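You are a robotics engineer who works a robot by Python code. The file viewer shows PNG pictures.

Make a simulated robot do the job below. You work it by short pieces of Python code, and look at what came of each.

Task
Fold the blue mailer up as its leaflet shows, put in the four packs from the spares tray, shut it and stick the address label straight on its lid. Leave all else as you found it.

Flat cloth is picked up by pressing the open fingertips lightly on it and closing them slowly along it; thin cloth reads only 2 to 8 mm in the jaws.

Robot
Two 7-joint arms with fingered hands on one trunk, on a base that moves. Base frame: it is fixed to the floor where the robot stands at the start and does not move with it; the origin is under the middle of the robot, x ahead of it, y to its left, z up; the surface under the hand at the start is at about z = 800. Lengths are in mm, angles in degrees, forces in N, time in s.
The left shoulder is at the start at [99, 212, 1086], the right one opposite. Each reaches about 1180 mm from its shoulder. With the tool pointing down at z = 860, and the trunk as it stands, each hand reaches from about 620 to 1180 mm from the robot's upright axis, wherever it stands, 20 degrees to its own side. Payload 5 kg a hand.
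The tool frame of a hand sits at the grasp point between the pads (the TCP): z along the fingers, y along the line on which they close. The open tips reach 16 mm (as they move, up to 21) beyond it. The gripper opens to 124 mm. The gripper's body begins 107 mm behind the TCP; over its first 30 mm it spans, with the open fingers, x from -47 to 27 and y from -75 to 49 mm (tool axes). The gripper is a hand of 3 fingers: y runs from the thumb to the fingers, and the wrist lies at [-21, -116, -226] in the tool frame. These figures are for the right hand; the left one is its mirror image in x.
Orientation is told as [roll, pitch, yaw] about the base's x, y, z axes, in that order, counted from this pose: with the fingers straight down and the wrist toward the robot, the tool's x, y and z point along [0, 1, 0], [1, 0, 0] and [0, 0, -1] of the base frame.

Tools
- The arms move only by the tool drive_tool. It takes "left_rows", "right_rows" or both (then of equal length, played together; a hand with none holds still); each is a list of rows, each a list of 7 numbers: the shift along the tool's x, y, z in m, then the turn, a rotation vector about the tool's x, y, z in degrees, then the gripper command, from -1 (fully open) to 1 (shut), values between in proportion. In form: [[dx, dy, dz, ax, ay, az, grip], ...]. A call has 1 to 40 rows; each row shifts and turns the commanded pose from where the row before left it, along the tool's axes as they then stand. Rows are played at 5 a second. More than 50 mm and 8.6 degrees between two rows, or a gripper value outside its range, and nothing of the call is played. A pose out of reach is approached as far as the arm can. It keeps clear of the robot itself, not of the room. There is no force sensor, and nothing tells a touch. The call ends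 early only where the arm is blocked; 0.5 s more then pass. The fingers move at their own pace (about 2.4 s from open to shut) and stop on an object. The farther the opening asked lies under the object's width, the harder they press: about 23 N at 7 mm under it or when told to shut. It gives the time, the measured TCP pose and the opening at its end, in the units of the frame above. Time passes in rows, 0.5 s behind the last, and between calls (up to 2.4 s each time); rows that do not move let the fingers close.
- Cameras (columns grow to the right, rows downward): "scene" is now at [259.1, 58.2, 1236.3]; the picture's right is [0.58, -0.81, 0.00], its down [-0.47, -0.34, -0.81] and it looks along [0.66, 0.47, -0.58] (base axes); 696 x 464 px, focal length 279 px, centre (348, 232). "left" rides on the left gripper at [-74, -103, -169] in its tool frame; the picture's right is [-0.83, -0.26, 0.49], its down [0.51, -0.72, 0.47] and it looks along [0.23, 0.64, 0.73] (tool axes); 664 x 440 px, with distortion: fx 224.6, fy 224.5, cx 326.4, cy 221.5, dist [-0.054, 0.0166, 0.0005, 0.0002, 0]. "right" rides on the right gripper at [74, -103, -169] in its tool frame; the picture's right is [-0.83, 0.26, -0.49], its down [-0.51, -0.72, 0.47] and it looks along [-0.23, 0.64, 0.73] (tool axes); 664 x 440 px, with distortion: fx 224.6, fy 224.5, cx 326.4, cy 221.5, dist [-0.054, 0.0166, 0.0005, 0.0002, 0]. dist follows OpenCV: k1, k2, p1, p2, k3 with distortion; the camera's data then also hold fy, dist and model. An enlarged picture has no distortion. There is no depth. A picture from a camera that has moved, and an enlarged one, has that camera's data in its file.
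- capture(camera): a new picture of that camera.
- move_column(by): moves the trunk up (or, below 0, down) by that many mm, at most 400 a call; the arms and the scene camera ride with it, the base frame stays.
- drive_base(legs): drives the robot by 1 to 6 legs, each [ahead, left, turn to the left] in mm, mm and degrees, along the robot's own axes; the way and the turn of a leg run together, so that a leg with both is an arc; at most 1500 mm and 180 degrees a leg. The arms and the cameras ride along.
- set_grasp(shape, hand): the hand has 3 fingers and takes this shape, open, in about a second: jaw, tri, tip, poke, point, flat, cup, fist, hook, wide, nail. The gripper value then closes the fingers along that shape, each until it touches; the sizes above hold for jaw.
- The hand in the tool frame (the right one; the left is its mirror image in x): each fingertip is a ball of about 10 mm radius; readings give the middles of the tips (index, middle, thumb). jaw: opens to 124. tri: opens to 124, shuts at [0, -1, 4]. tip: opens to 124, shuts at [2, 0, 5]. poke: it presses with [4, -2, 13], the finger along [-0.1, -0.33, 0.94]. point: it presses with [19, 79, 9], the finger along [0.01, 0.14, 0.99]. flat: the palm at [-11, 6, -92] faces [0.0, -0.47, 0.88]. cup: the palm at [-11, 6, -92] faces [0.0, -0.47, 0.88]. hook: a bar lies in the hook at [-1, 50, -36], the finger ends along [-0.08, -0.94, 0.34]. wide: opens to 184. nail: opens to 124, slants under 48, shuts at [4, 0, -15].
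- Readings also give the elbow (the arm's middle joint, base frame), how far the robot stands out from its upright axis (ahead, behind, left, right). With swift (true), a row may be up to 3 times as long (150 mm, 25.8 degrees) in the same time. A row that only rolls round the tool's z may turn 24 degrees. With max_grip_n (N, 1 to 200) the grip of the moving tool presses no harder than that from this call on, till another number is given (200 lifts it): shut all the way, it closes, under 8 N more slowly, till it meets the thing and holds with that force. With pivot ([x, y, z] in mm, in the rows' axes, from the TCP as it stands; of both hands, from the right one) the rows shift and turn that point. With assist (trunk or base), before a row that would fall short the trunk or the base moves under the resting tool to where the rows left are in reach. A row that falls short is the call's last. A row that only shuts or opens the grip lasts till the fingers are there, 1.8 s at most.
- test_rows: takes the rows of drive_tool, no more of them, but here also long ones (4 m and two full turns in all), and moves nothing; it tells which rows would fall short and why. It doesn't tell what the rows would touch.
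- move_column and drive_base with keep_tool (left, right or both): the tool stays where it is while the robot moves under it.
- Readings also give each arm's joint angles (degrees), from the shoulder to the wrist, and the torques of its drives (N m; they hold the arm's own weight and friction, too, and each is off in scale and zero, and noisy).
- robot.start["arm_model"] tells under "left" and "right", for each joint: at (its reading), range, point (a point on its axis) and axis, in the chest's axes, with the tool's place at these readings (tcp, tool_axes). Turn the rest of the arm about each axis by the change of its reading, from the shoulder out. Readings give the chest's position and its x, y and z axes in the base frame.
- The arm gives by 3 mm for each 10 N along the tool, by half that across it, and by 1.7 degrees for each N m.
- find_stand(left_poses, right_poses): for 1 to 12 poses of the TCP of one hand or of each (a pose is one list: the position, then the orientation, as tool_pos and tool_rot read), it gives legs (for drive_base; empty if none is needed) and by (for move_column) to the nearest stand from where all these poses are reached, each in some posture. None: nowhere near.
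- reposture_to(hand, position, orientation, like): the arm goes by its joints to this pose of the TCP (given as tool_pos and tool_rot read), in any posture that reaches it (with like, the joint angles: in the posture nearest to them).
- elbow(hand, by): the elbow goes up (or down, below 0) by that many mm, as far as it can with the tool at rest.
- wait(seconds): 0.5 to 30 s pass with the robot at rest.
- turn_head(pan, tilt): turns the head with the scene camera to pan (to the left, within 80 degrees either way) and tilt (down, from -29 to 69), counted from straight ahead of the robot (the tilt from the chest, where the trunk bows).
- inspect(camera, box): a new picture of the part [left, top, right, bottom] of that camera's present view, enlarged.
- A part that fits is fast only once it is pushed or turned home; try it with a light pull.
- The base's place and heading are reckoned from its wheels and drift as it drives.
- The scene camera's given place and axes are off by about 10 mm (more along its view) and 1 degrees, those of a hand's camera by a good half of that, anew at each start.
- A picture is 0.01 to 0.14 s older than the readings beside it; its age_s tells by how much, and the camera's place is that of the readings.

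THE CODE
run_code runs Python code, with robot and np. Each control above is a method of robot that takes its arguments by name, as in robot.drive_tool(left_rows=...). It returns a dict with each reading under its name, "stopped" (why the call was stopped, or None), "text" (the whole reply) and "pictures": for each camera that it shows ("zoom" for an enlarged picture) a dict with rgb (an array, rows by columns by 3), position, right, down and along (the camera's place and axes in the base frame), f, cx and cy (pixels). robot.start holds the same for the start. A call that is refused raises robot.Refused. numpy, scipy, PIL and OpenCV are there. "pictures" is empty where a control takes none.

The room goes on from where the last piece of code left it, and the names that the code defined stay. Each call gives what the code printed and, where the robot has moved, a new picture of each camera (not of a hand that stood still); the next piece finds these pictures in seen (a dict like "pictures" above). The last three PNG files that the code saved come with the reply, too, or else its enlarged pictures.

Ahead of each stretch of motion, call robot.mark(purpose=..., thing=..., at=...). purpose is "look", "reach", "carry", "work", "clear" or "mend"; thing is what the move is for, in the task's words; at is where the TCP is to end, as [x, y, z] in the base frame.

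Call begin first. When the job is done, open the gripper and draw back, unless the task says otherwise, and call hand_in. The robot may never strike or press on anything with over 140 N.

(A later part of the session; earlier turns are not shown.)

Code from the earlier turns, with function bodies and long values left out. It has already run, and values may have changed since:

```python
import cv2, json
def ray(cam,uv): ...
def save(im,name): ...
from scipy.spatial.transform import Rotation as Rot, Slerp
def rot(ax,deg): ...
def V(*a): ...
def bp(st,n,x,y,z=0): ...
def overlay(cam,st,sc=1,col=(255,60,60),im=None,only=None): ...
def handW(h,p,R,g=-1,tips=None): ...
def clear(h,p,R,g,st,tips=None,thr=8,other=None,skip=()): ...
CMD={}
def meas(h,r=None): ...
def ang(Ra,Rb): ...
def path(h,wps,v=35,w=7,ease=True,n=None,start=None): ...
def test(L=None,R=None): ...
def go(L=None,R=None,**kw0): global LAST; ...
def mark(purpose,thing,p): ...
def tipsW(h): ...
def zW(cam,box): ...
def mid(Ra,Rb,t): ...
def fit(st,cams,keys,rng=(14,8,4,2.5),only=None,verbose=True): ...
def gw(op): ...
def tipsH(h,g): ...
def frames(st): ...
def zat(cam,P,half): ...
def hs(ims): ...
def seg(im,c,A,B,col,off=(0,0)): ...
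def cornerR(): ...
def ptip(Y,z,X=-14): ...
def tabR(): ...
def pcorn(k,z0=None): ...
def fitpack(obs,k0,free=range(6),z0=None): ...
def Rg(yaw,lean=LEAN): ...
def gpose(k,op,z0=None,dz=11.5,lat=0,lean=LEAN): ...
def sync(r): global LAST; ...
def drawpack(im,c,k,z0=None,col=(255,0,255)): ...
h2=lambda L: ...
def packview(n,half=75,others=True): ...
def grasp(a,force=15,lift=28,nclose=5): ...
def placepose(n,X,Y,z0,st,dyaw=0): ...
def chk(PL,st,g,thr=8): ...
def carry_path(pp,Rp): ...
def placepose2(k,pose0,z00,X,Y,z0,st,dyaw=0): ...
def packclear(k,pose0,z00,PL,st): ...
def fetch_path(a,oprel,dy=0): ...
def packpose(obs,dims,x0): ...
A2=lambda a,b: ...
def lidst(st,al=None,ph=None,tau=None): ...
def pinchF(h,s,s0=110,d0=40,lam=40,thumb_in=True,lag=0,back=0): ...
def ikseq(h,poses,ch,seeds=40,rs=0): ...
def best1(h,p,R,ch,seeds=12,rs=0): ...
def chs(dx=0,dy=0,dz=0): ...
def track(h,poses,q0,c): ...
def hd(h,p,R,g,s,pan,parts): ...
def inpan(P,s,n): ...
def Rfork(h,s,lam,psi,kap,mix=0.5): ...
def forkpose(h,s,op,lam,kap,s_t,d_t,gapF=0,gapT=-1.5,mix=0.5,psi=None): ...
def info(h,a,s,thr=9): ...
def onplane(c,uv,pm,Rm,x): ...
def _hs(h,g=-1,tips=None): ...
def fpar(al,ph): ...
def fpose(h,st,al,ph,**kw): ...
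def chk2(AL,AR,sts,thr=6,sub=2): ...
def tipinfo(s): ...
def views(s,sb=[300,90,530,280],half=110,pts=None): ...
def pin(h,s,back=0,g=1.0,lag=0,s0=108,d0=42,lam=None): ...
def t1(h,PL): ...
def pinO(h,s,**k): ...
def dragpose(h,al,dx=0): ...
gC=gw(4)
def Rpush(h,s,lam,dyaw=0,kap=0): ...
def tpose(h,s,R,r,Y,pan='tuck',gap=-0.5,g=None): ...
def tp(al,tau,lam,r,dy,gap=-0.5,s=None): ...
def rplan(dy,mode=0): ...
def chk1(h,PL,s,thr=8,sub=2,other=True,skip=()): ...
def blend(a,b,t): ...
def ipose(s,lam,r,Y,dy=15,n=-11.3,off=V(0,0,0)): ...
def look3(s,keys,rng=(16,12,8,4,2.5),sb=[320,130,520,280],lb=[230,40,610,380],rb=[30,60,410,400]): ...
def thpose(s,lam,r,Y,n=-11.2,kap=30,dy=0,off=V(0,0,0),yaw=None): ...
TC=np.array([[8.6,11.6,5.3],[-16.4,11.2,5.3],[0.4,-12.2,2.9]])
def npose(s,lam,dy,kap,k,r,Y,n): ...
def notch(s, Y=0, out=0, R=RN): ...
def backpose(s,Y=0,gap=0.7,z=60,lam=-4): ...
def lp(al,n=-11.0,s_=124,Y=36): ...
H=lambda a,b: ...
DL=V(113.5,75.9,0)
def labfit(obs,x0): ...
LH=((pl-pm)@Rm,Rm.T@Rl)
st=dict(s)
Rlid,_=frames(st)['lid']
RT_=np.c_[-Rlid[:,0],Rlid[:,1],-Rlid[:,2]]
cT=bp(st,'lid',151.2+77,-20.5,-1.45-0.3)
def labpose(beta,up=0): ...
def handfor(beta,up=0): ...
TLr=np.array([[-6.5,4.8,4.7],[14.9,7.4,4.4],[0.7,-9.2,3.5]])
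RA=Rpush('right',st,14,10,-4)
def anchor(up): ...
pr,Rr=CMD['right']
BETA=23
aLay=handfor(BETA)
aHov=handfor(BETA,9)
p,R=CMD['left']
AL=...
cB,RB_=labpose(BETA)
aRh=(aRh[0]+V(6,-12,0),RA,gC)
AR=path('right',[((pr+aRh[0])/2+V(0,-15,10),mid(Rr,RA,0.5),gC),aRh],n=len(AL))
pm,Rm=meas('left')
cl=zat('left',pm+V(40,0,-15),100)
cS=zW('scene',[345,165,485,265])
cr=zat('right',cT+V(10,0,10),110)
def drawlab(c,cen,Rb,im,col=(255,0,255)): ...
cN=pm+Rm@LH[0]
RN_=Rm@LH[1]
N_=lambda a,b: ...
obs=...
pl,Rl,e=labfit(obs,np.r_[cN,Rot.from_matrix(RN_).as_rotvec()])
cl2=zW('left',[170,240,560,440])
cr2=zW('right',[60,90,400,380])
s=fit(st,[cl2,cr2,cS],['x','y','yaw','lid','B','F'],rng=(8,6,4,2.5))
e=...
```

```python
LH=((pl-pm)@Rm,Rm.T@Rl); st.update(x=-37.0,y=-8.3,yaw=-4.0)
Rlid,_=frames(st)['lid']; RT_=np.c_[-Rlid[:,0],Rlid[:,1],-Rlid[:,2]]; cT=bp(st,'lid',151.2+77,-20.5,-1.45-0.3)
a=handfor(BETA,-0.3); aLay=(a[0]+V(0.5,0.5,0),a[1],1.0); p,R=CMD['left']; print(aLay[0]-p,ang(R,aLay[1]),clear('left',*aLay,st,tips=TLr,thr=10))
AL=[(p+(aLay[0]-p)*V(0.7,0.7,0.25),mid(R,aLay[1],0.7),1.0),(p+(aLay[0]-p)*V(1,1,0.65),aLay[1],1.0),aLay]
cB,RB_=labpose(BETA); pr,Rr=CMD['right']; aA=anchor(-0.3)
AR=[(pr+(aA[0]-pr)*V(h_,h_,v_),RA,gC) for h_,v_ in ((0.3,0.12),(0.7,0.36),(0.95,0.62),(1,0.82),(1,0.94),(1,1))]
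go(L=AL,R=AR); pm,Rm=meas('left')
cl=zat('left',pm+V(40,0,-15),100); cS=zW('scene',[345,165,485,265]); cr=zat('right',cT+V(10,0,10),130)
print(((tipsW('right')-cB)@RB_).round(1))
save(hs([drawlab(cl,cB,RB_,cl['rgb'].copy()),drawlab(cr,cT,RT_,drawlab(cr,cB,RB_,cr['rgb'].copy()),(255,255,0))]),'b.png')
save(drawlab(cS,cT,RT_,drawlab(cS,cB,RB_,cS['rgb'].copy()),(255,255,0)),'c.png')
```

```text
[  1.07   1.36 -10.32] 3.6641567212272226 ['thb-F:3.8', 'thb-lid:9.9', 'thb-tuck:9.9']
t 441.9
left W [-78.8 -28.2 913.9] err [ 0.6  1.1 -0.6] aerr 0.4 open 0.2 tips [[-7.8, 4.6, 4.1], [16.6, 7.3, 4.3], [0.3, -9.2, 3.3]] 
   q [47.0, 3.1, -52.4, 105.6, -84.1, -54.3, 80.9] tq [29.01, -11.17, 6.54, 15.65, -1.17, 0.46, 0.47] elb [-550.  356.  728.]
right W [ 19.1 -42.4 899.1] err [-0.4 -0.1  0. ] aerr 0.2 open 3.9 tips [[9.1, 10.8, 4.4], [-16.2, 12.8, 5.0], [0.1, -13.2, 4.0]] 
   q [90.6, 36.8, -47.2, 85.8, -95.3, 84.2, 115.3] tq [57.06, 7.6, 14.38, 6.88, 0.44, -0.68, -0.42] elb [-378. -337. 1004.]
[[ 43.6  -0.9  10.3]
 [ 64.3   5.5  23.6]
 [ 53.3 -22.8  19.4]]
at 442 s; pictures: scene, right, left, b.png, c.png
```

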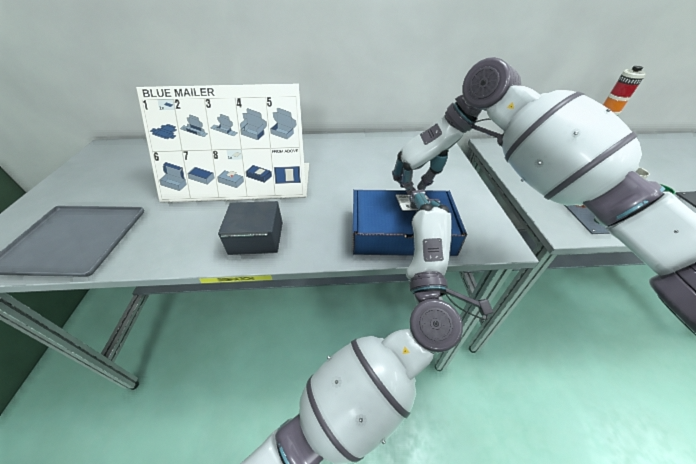

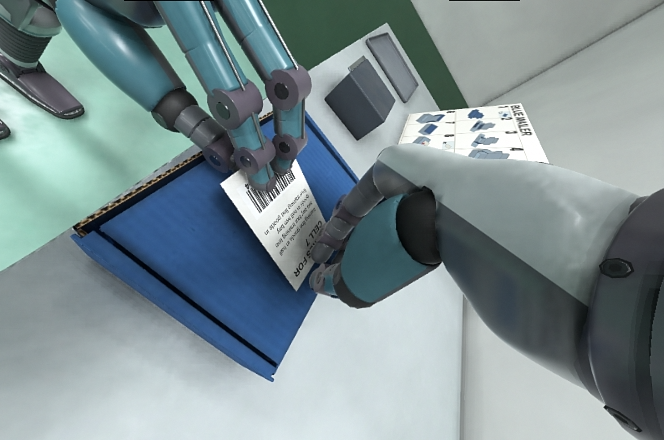

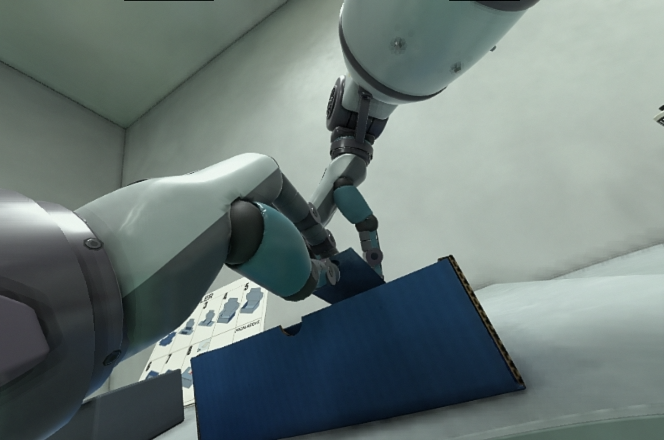

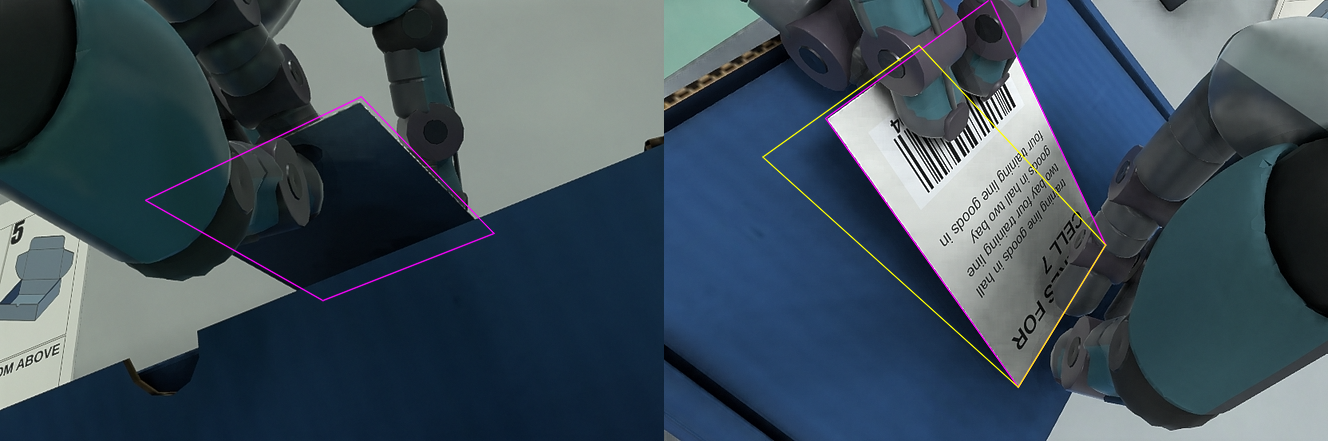

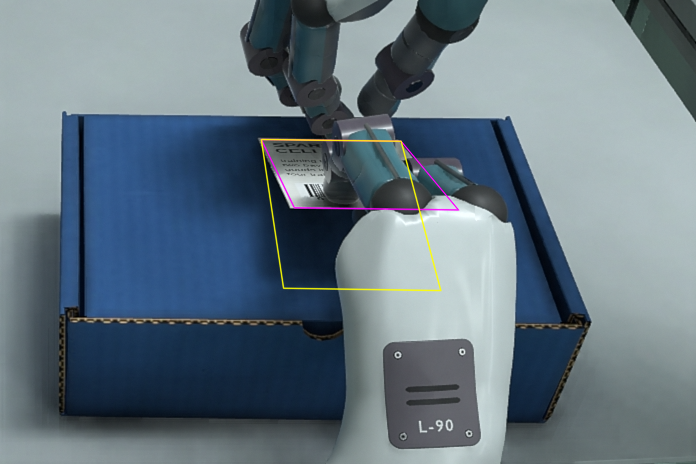

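```python
p,R=CMD['left']; y=R[:,1]; z=R[:,2]; g=gw(9); p1=p+y*2.2
pr,Rr=CMD['right']; tipc=pr+Rr@TC[0]; hF=(tipc-cT)@RT_; print(hF); dn=hF[2]-(0.3+9.8)+2.0; print(dn)
AL=[(p,R,1.0),(p1,R,g),(p1,R,g)]+[(p1-z*d+V(0,0,0.1*d),R,g) for d in (5,12,20,29,42,60)]
AR=[(pr-V(0,0,d),Rr,gC) for d in (1.0,1.3,1.5,1.8,2.5,3.6,0.8*dn,dn,dn)]
pE=V(-215,40,975); RE=R@rot('y',0)
AL+=path('left',[(pE,RE,gw(24))],v=30,start=AL[-1],ease=False,n=3)+[(pE,RE,gw(24))][:0]
mark('clear','address label',pE)
go(L=AL,R=AR)
cS=zW('scene',[345,165,485,265]); cr=zat('right',cT+V(-5,0,0),130)
save(hs([cr['rgb'],drawlab(cr,cT,RT_,cr['rgb'].copy(),(255,255,0))]),'b.png')
save(hs([cS['rgb'],drawlab(cS,cT,RT_,cS['rgb'].copy(),(255,255,0))]),'c.png'); print(((tipsW('right')-cT)@RT_).round(1))
```

```text
[49.64  0.   13.69]
5.586037496958406
t 444.8
left W [-217.5   38.7  973.9] err [-2.5 -1.3 -1.1] aerr 0.4 open 26.6 tips [[-8.0, 21.1, 4.8], [15.8, 21.6, 5.5], [-0.7, -23.2, 3.4]] 
   q [36.2, 9.7, -55.7, 129.1, -82.4, -57.4, 66.9] tq [18.4, -7.19, 5.18, 14.85, -1.16, 0.8, 0.49] elb [-639.  417.  714.]
right W [ 18.7 -40.4 894.9] err [-0.8  2.   1.4] aerr 0.1 open 4.9 tips [[9.6, 11.5, 4.1], [-16.2, 12.8, 5.0], [0.1, -13.2, 4.0]] 
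   q [90.2, 36.9, -47.2, 85.9, -95.4, 83.9, 115.1] tq [55.36, 8.08, 13.71, 8.22, 0.36, -0.51, -0.27] elb [-378. -337.  998.]
[[ 47.4   1.7  10.5]
 [ 72.3   7.5  14.6]
 [ 60.5 -20.8  15. ]]
at 445 s; pictures: scene, right, left, b.png, c.png
```

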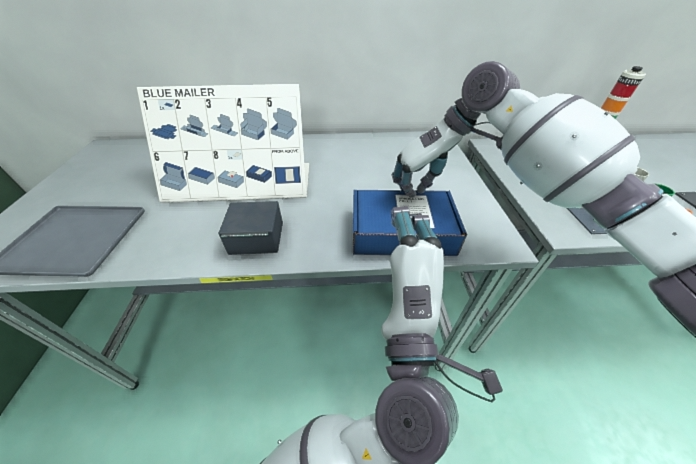

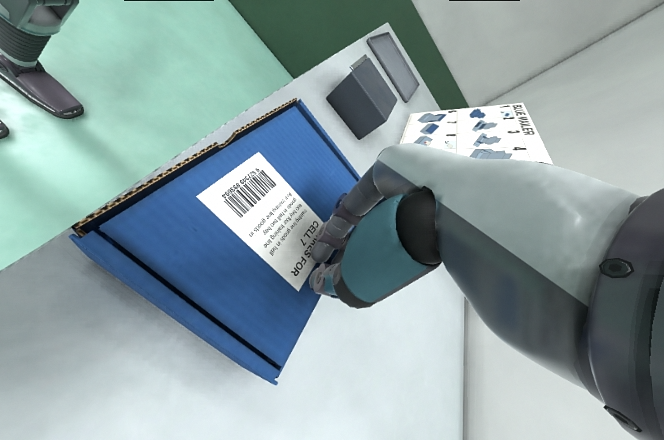

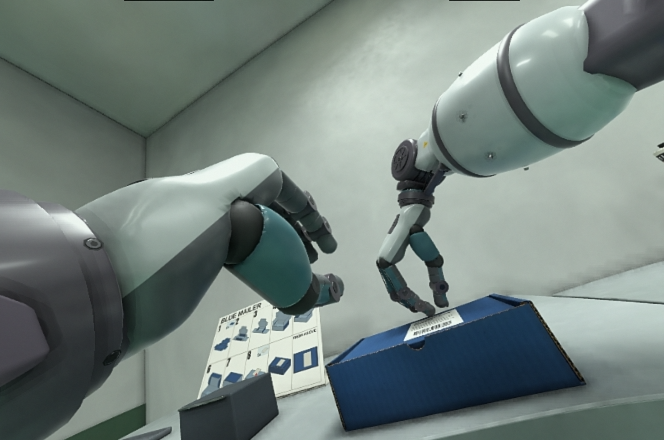

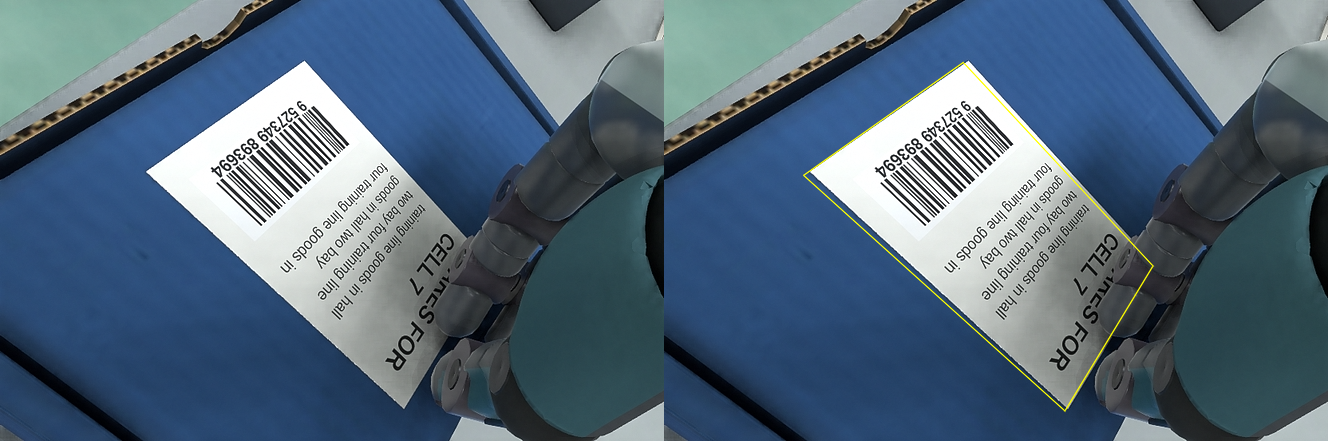

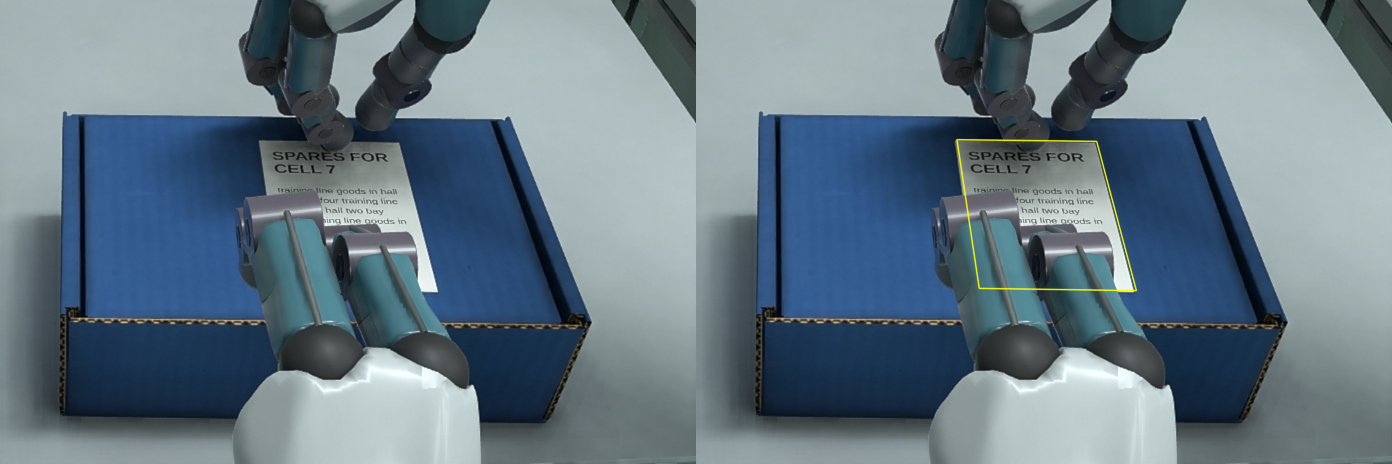

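```python
pr,Rr=CMD['right']; gP2=gw(30); RPp=Rpush('right',st,0,0,1.5); T2=tipsH('right',gP2); cen=V(-1.75,0,4.5)
def pz(x,up): return (cT+RT_@V(x,0,0.3+10.0+up)-RPp@cen,RPp,gP2)
AR=[(pr-V(0,0,2),Rr,gC),(pr-V(0,0,3),Rr,gC),(pr-V(0,0,3),Rr,gC),(pr-V(0,0,3),Rr,gC),(pr+V(0,0,4),Rr,gC),(pr+V(-6,1,14),mid(Rr,RPp,0.25),gw(12))]
AR+=[(pz(22,17)[0],mid(Rr,RPp,0.62),gP2),pz(8,13),pz(5,5),pz(5,-1),pz(5,-5),pz(5,-5),pz(5,-5),pz(5,-5),pz(5,3),pz(-3,11),pz(-24,11),pz(-31,4),pz(-31,-1),pz(-31,-5),pz(-31,-5),pz(-31,-5),pz(-31,-5)]
print(t1('right',AR))
mark('work','address label',AR[-1][0])
go(R=AR); print(((tipsW('right')-cT)@RT_).round(1))
cS=zW('scene',[345,165,485,265]); cl=zat('left',cT,90); save(hs([cS['rgb'],cl['rgb']]),'c.png')
```

```text
every row is in reach
t 449.9
right W [-71.3 -26.9 889.5] err [-0.9 -0.2  5.3] aerr 0.9 open 28.5 tips [[7.8, 24.9, 4.9], [-16.2, 24.9, 5.5], [0.1, -25.8, 3.3]] 
   q [83.9, 41.6, -44.1, 95.7, -88.5, 83.8, 133.4] tq [44.54, 8.12, 11.34, 7.79, 0.34, -0.71, -0.56] elb [-418. -369.  985.]
[[-41.2  24.5  10.8]
 [-17.3  24.6   9.6]
 [-33.4 -26.2  11.6]]
at 450 s; pictures: scene, right, c.png
```

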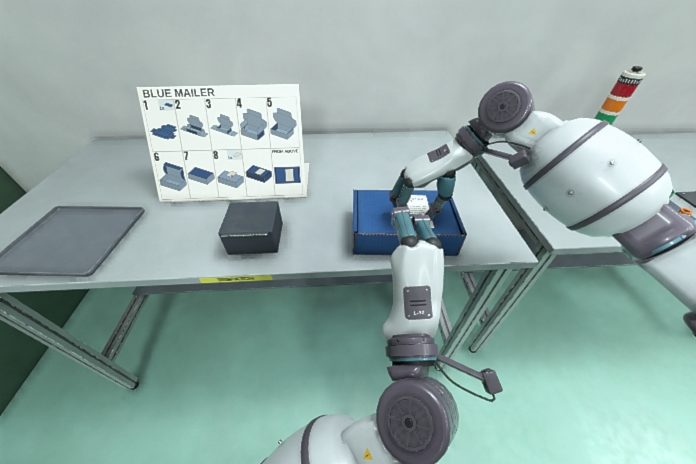

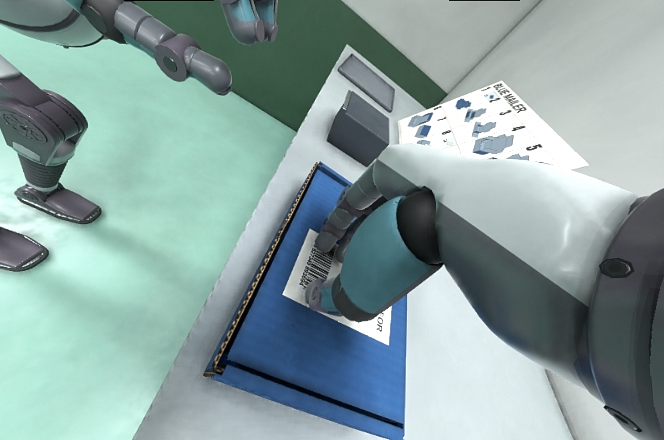

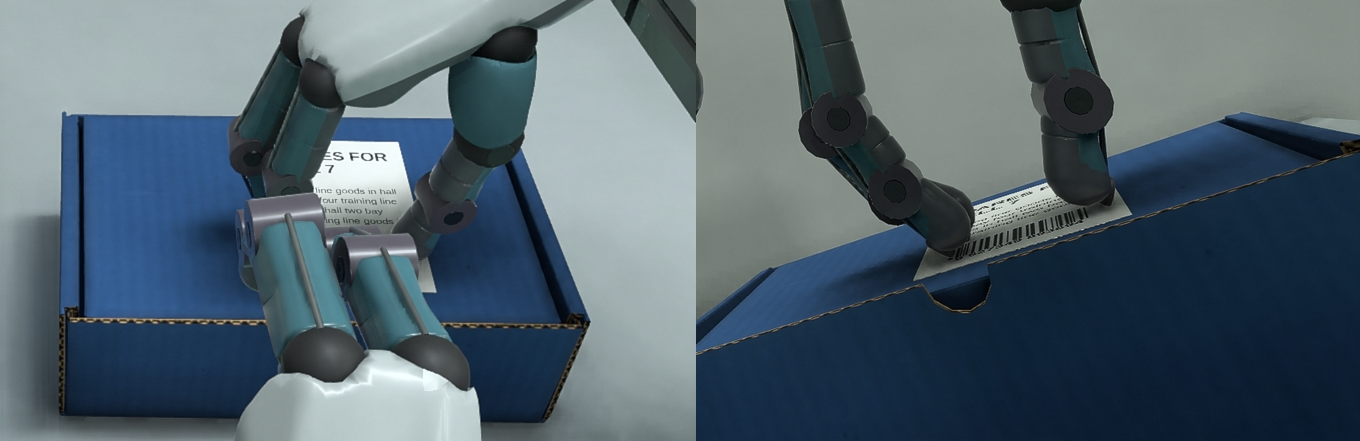

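```python
pr,Rr=CMD['right']; p,R=CMD['left']
pER=V(-190,-215,1010); pEL=V(-255,190,985)
AR=path('right',[(pr+V(0,0,35),Rr,gP2),(V(-120,-110,985),Rpush('right',st,8,8,0),gw(70)),(pER,Rpush('right',st,16,12,0),gw(120))],v=32)
AL=path('left',[(pEL,R,gw(120))],n=len(AR))
test(L=AL,R=AR)
mark('clear','blue mailer',pER)
go(L=AL,R=AR)
cS=zW('scene',[345,165,485,265]); save(cv2.resize(cS['rgb'],None,fx=2,fy=2,interpolation=cv2.INTER_CUBIC),'a.png')
cl=zat('left',cT-V(0,0,25),95); cr=zat('right',cT-V(0,0,25),120); save(hs([cl['rgb'],cr['rgb']]),'b.png')
```

```text
every row is in reach
left fingertips at the last pose, as now bent (base frame): [[435.0, 283.0, 1004.0], [431.0, 307.0, 1003.0], [420.0, 286.0, 962.0]]
right fingertips at the last pose, as now bent (base frame): [[562.0, -70.0, 1000.0], [584.0, -62.0, 1007.0], [587.0, -115.0, 1007.0]]
t 452.8
left W [-254.7  188.3  982.7] err [ 0.3 -1.7 -2.3] aerr 0.1 open 107.7 tips [[-9.1, 63.8, 4.9], [15.9, 62.3, 5.5], [0.1, -65.2, 4.1]] 
   q [27.9, 28.6, -47.5, 143.8, -78.7, -56.9, 73.2] tq [12.79, 6.12, 5.77, 15.21, -1.24, 0.58, 0.41] elb [-696.  572.  748.]
right W [-190.6 -215.9 1008.3] err [-0.6 -0.9 -1.7] aerr 0.2 open 98.1 tips [[8.6, 58.2, 5.9], [-15.2, 57.9, 5.5], [-0.8, -58.7, 4.4]] 
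   q [75.0, 69.6, -27.7, 112.7, -71.8, 84.9, 111.8] tq [37.12, 17.5, 16.16, 1.84, 0.72, -1.4, -0.19] elb [-589. -506. 1075.]
at 453 s; pictures: scene, right, left, a.png, b.png
```

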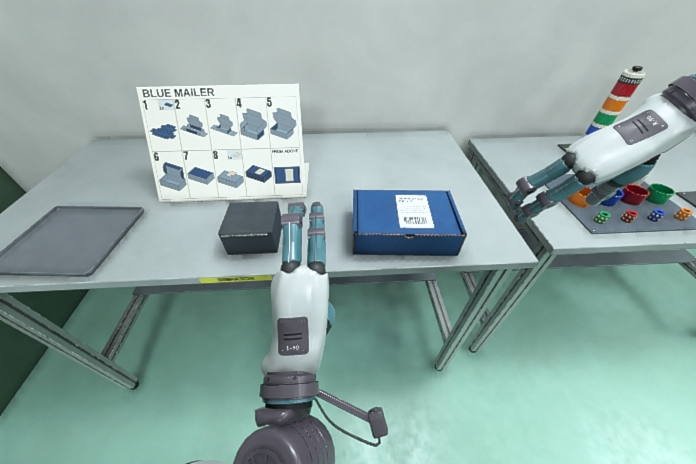

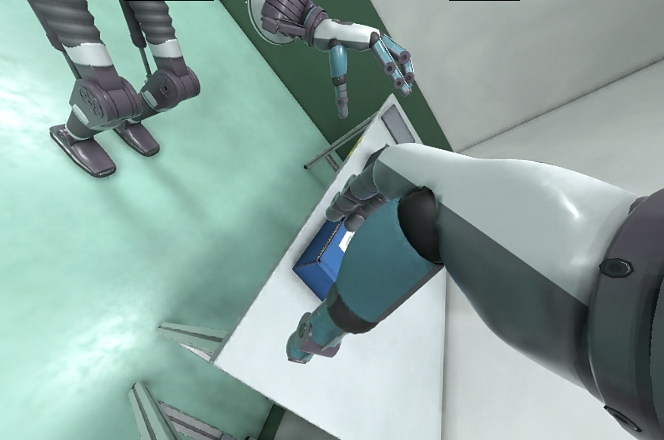

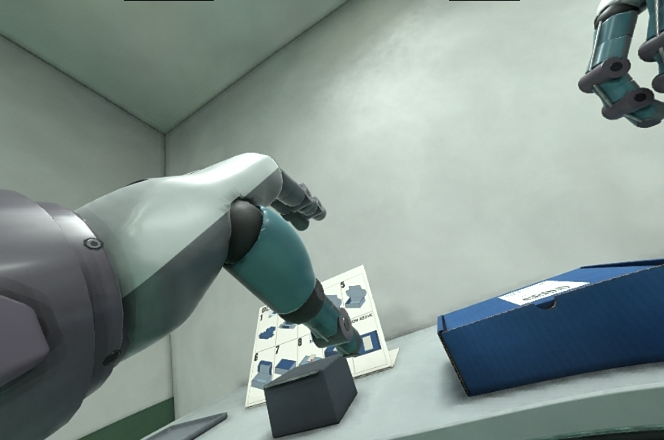

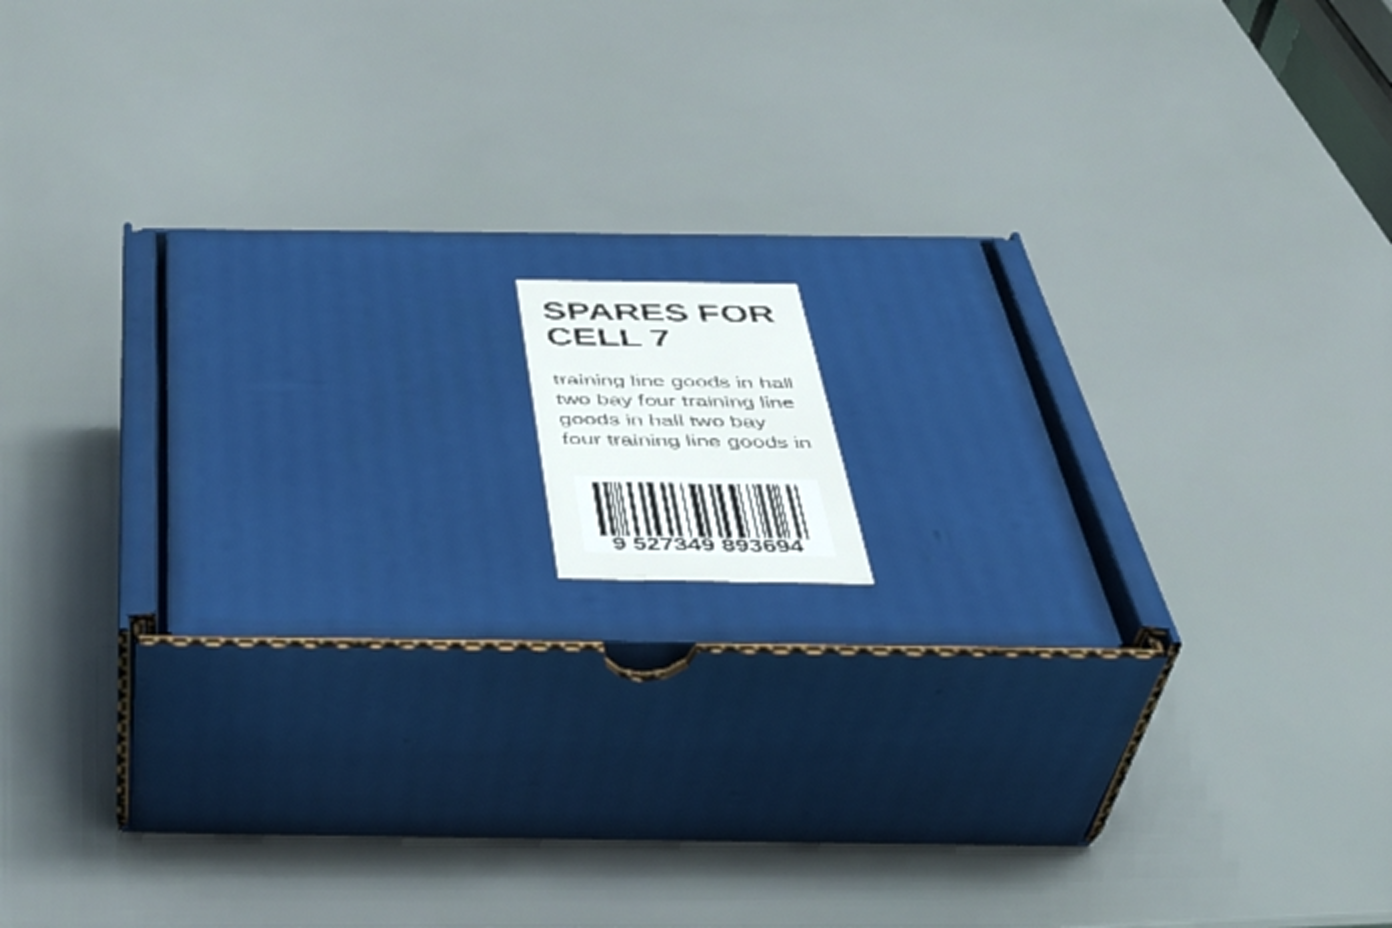

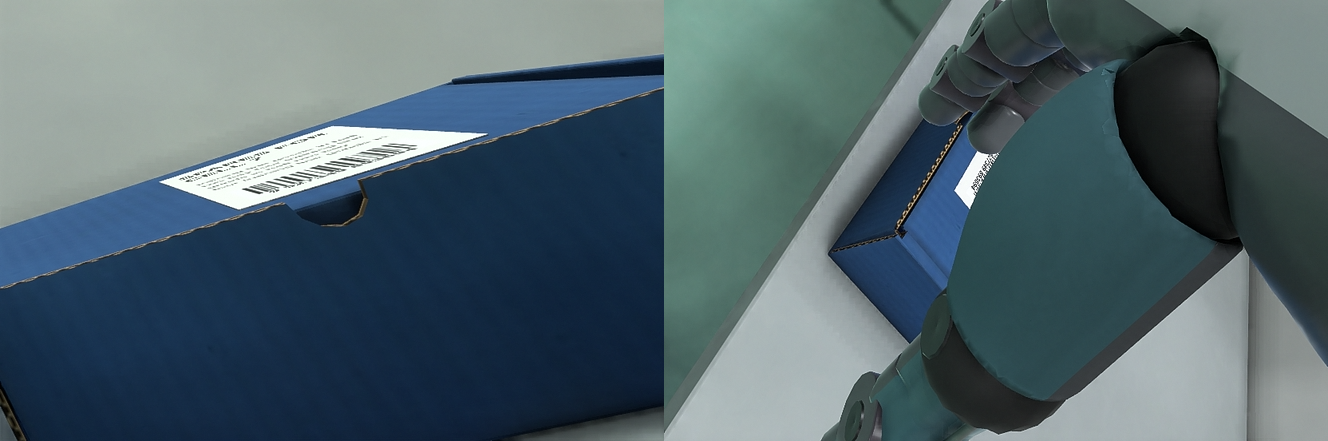

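```python
Rl_,pl_=frames(st)['lid']
def onlid(c,uv):
    d=ray(c,uv); n=Rl_[:,2]; p0=bp(st,'lid',200,0,-1.45); P=c['position']+d*((p0-c['position'])@n)/(d@n); return inpan(P,st,'lid')[:2]
Lc=np.array([onlid(cS,H(*u_)) for u_ in ((515,280),(797,284),(874,585),(558,578))]); E_=np.array([onlid(cS,H(*u_)) for u_ in ((167,232),(981,240),(1122,645),(168,633))])
print(Lc.round(1),E_.round(1))
an=lambda a,b:np.degrees(np.arctan2(*(b-a)[::-1]))
print('label',(an(Lc[0],Lc[3])+an(Lc[1],Lc[2]))/2,'lid',(an(E_[0],E_[3])+an(E_[1],E_[2]))/2,'lateral',Lc[:,1].mean()-E_[:,1].mean(),'from hinge',Lc[:,0].mean()-E_[:2,0].mean())
c1=zW('scene',[0,70,330,290]); c2=zW('scene',[480,50,696,250]); save(hs([c1['rgb'],c2['rgb']]),'a.png')
```

```text
[[ 20.2  19.3]
 [ 20.5 -57.3]
 [134.7 -56.7]
 [133.9  19.4]] [[   1.   114.2]
 [   0.3 -111.4]
 [ 153.4 -111.6]
 [ 154.1  114.1]]
label 0.18739384480421178 lid -0.03903722324198247 lateral -20.139333983821288 from hinge 76.65127896789349
at 453 s; pictures: a.png
```

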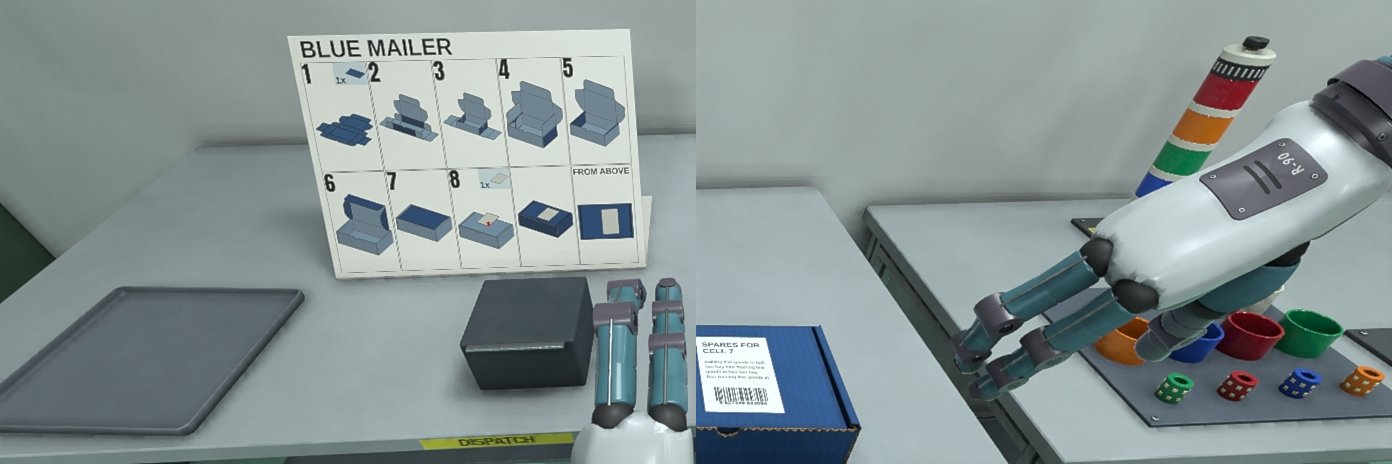

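Request:
hand_in()

```text
Handed in.
```

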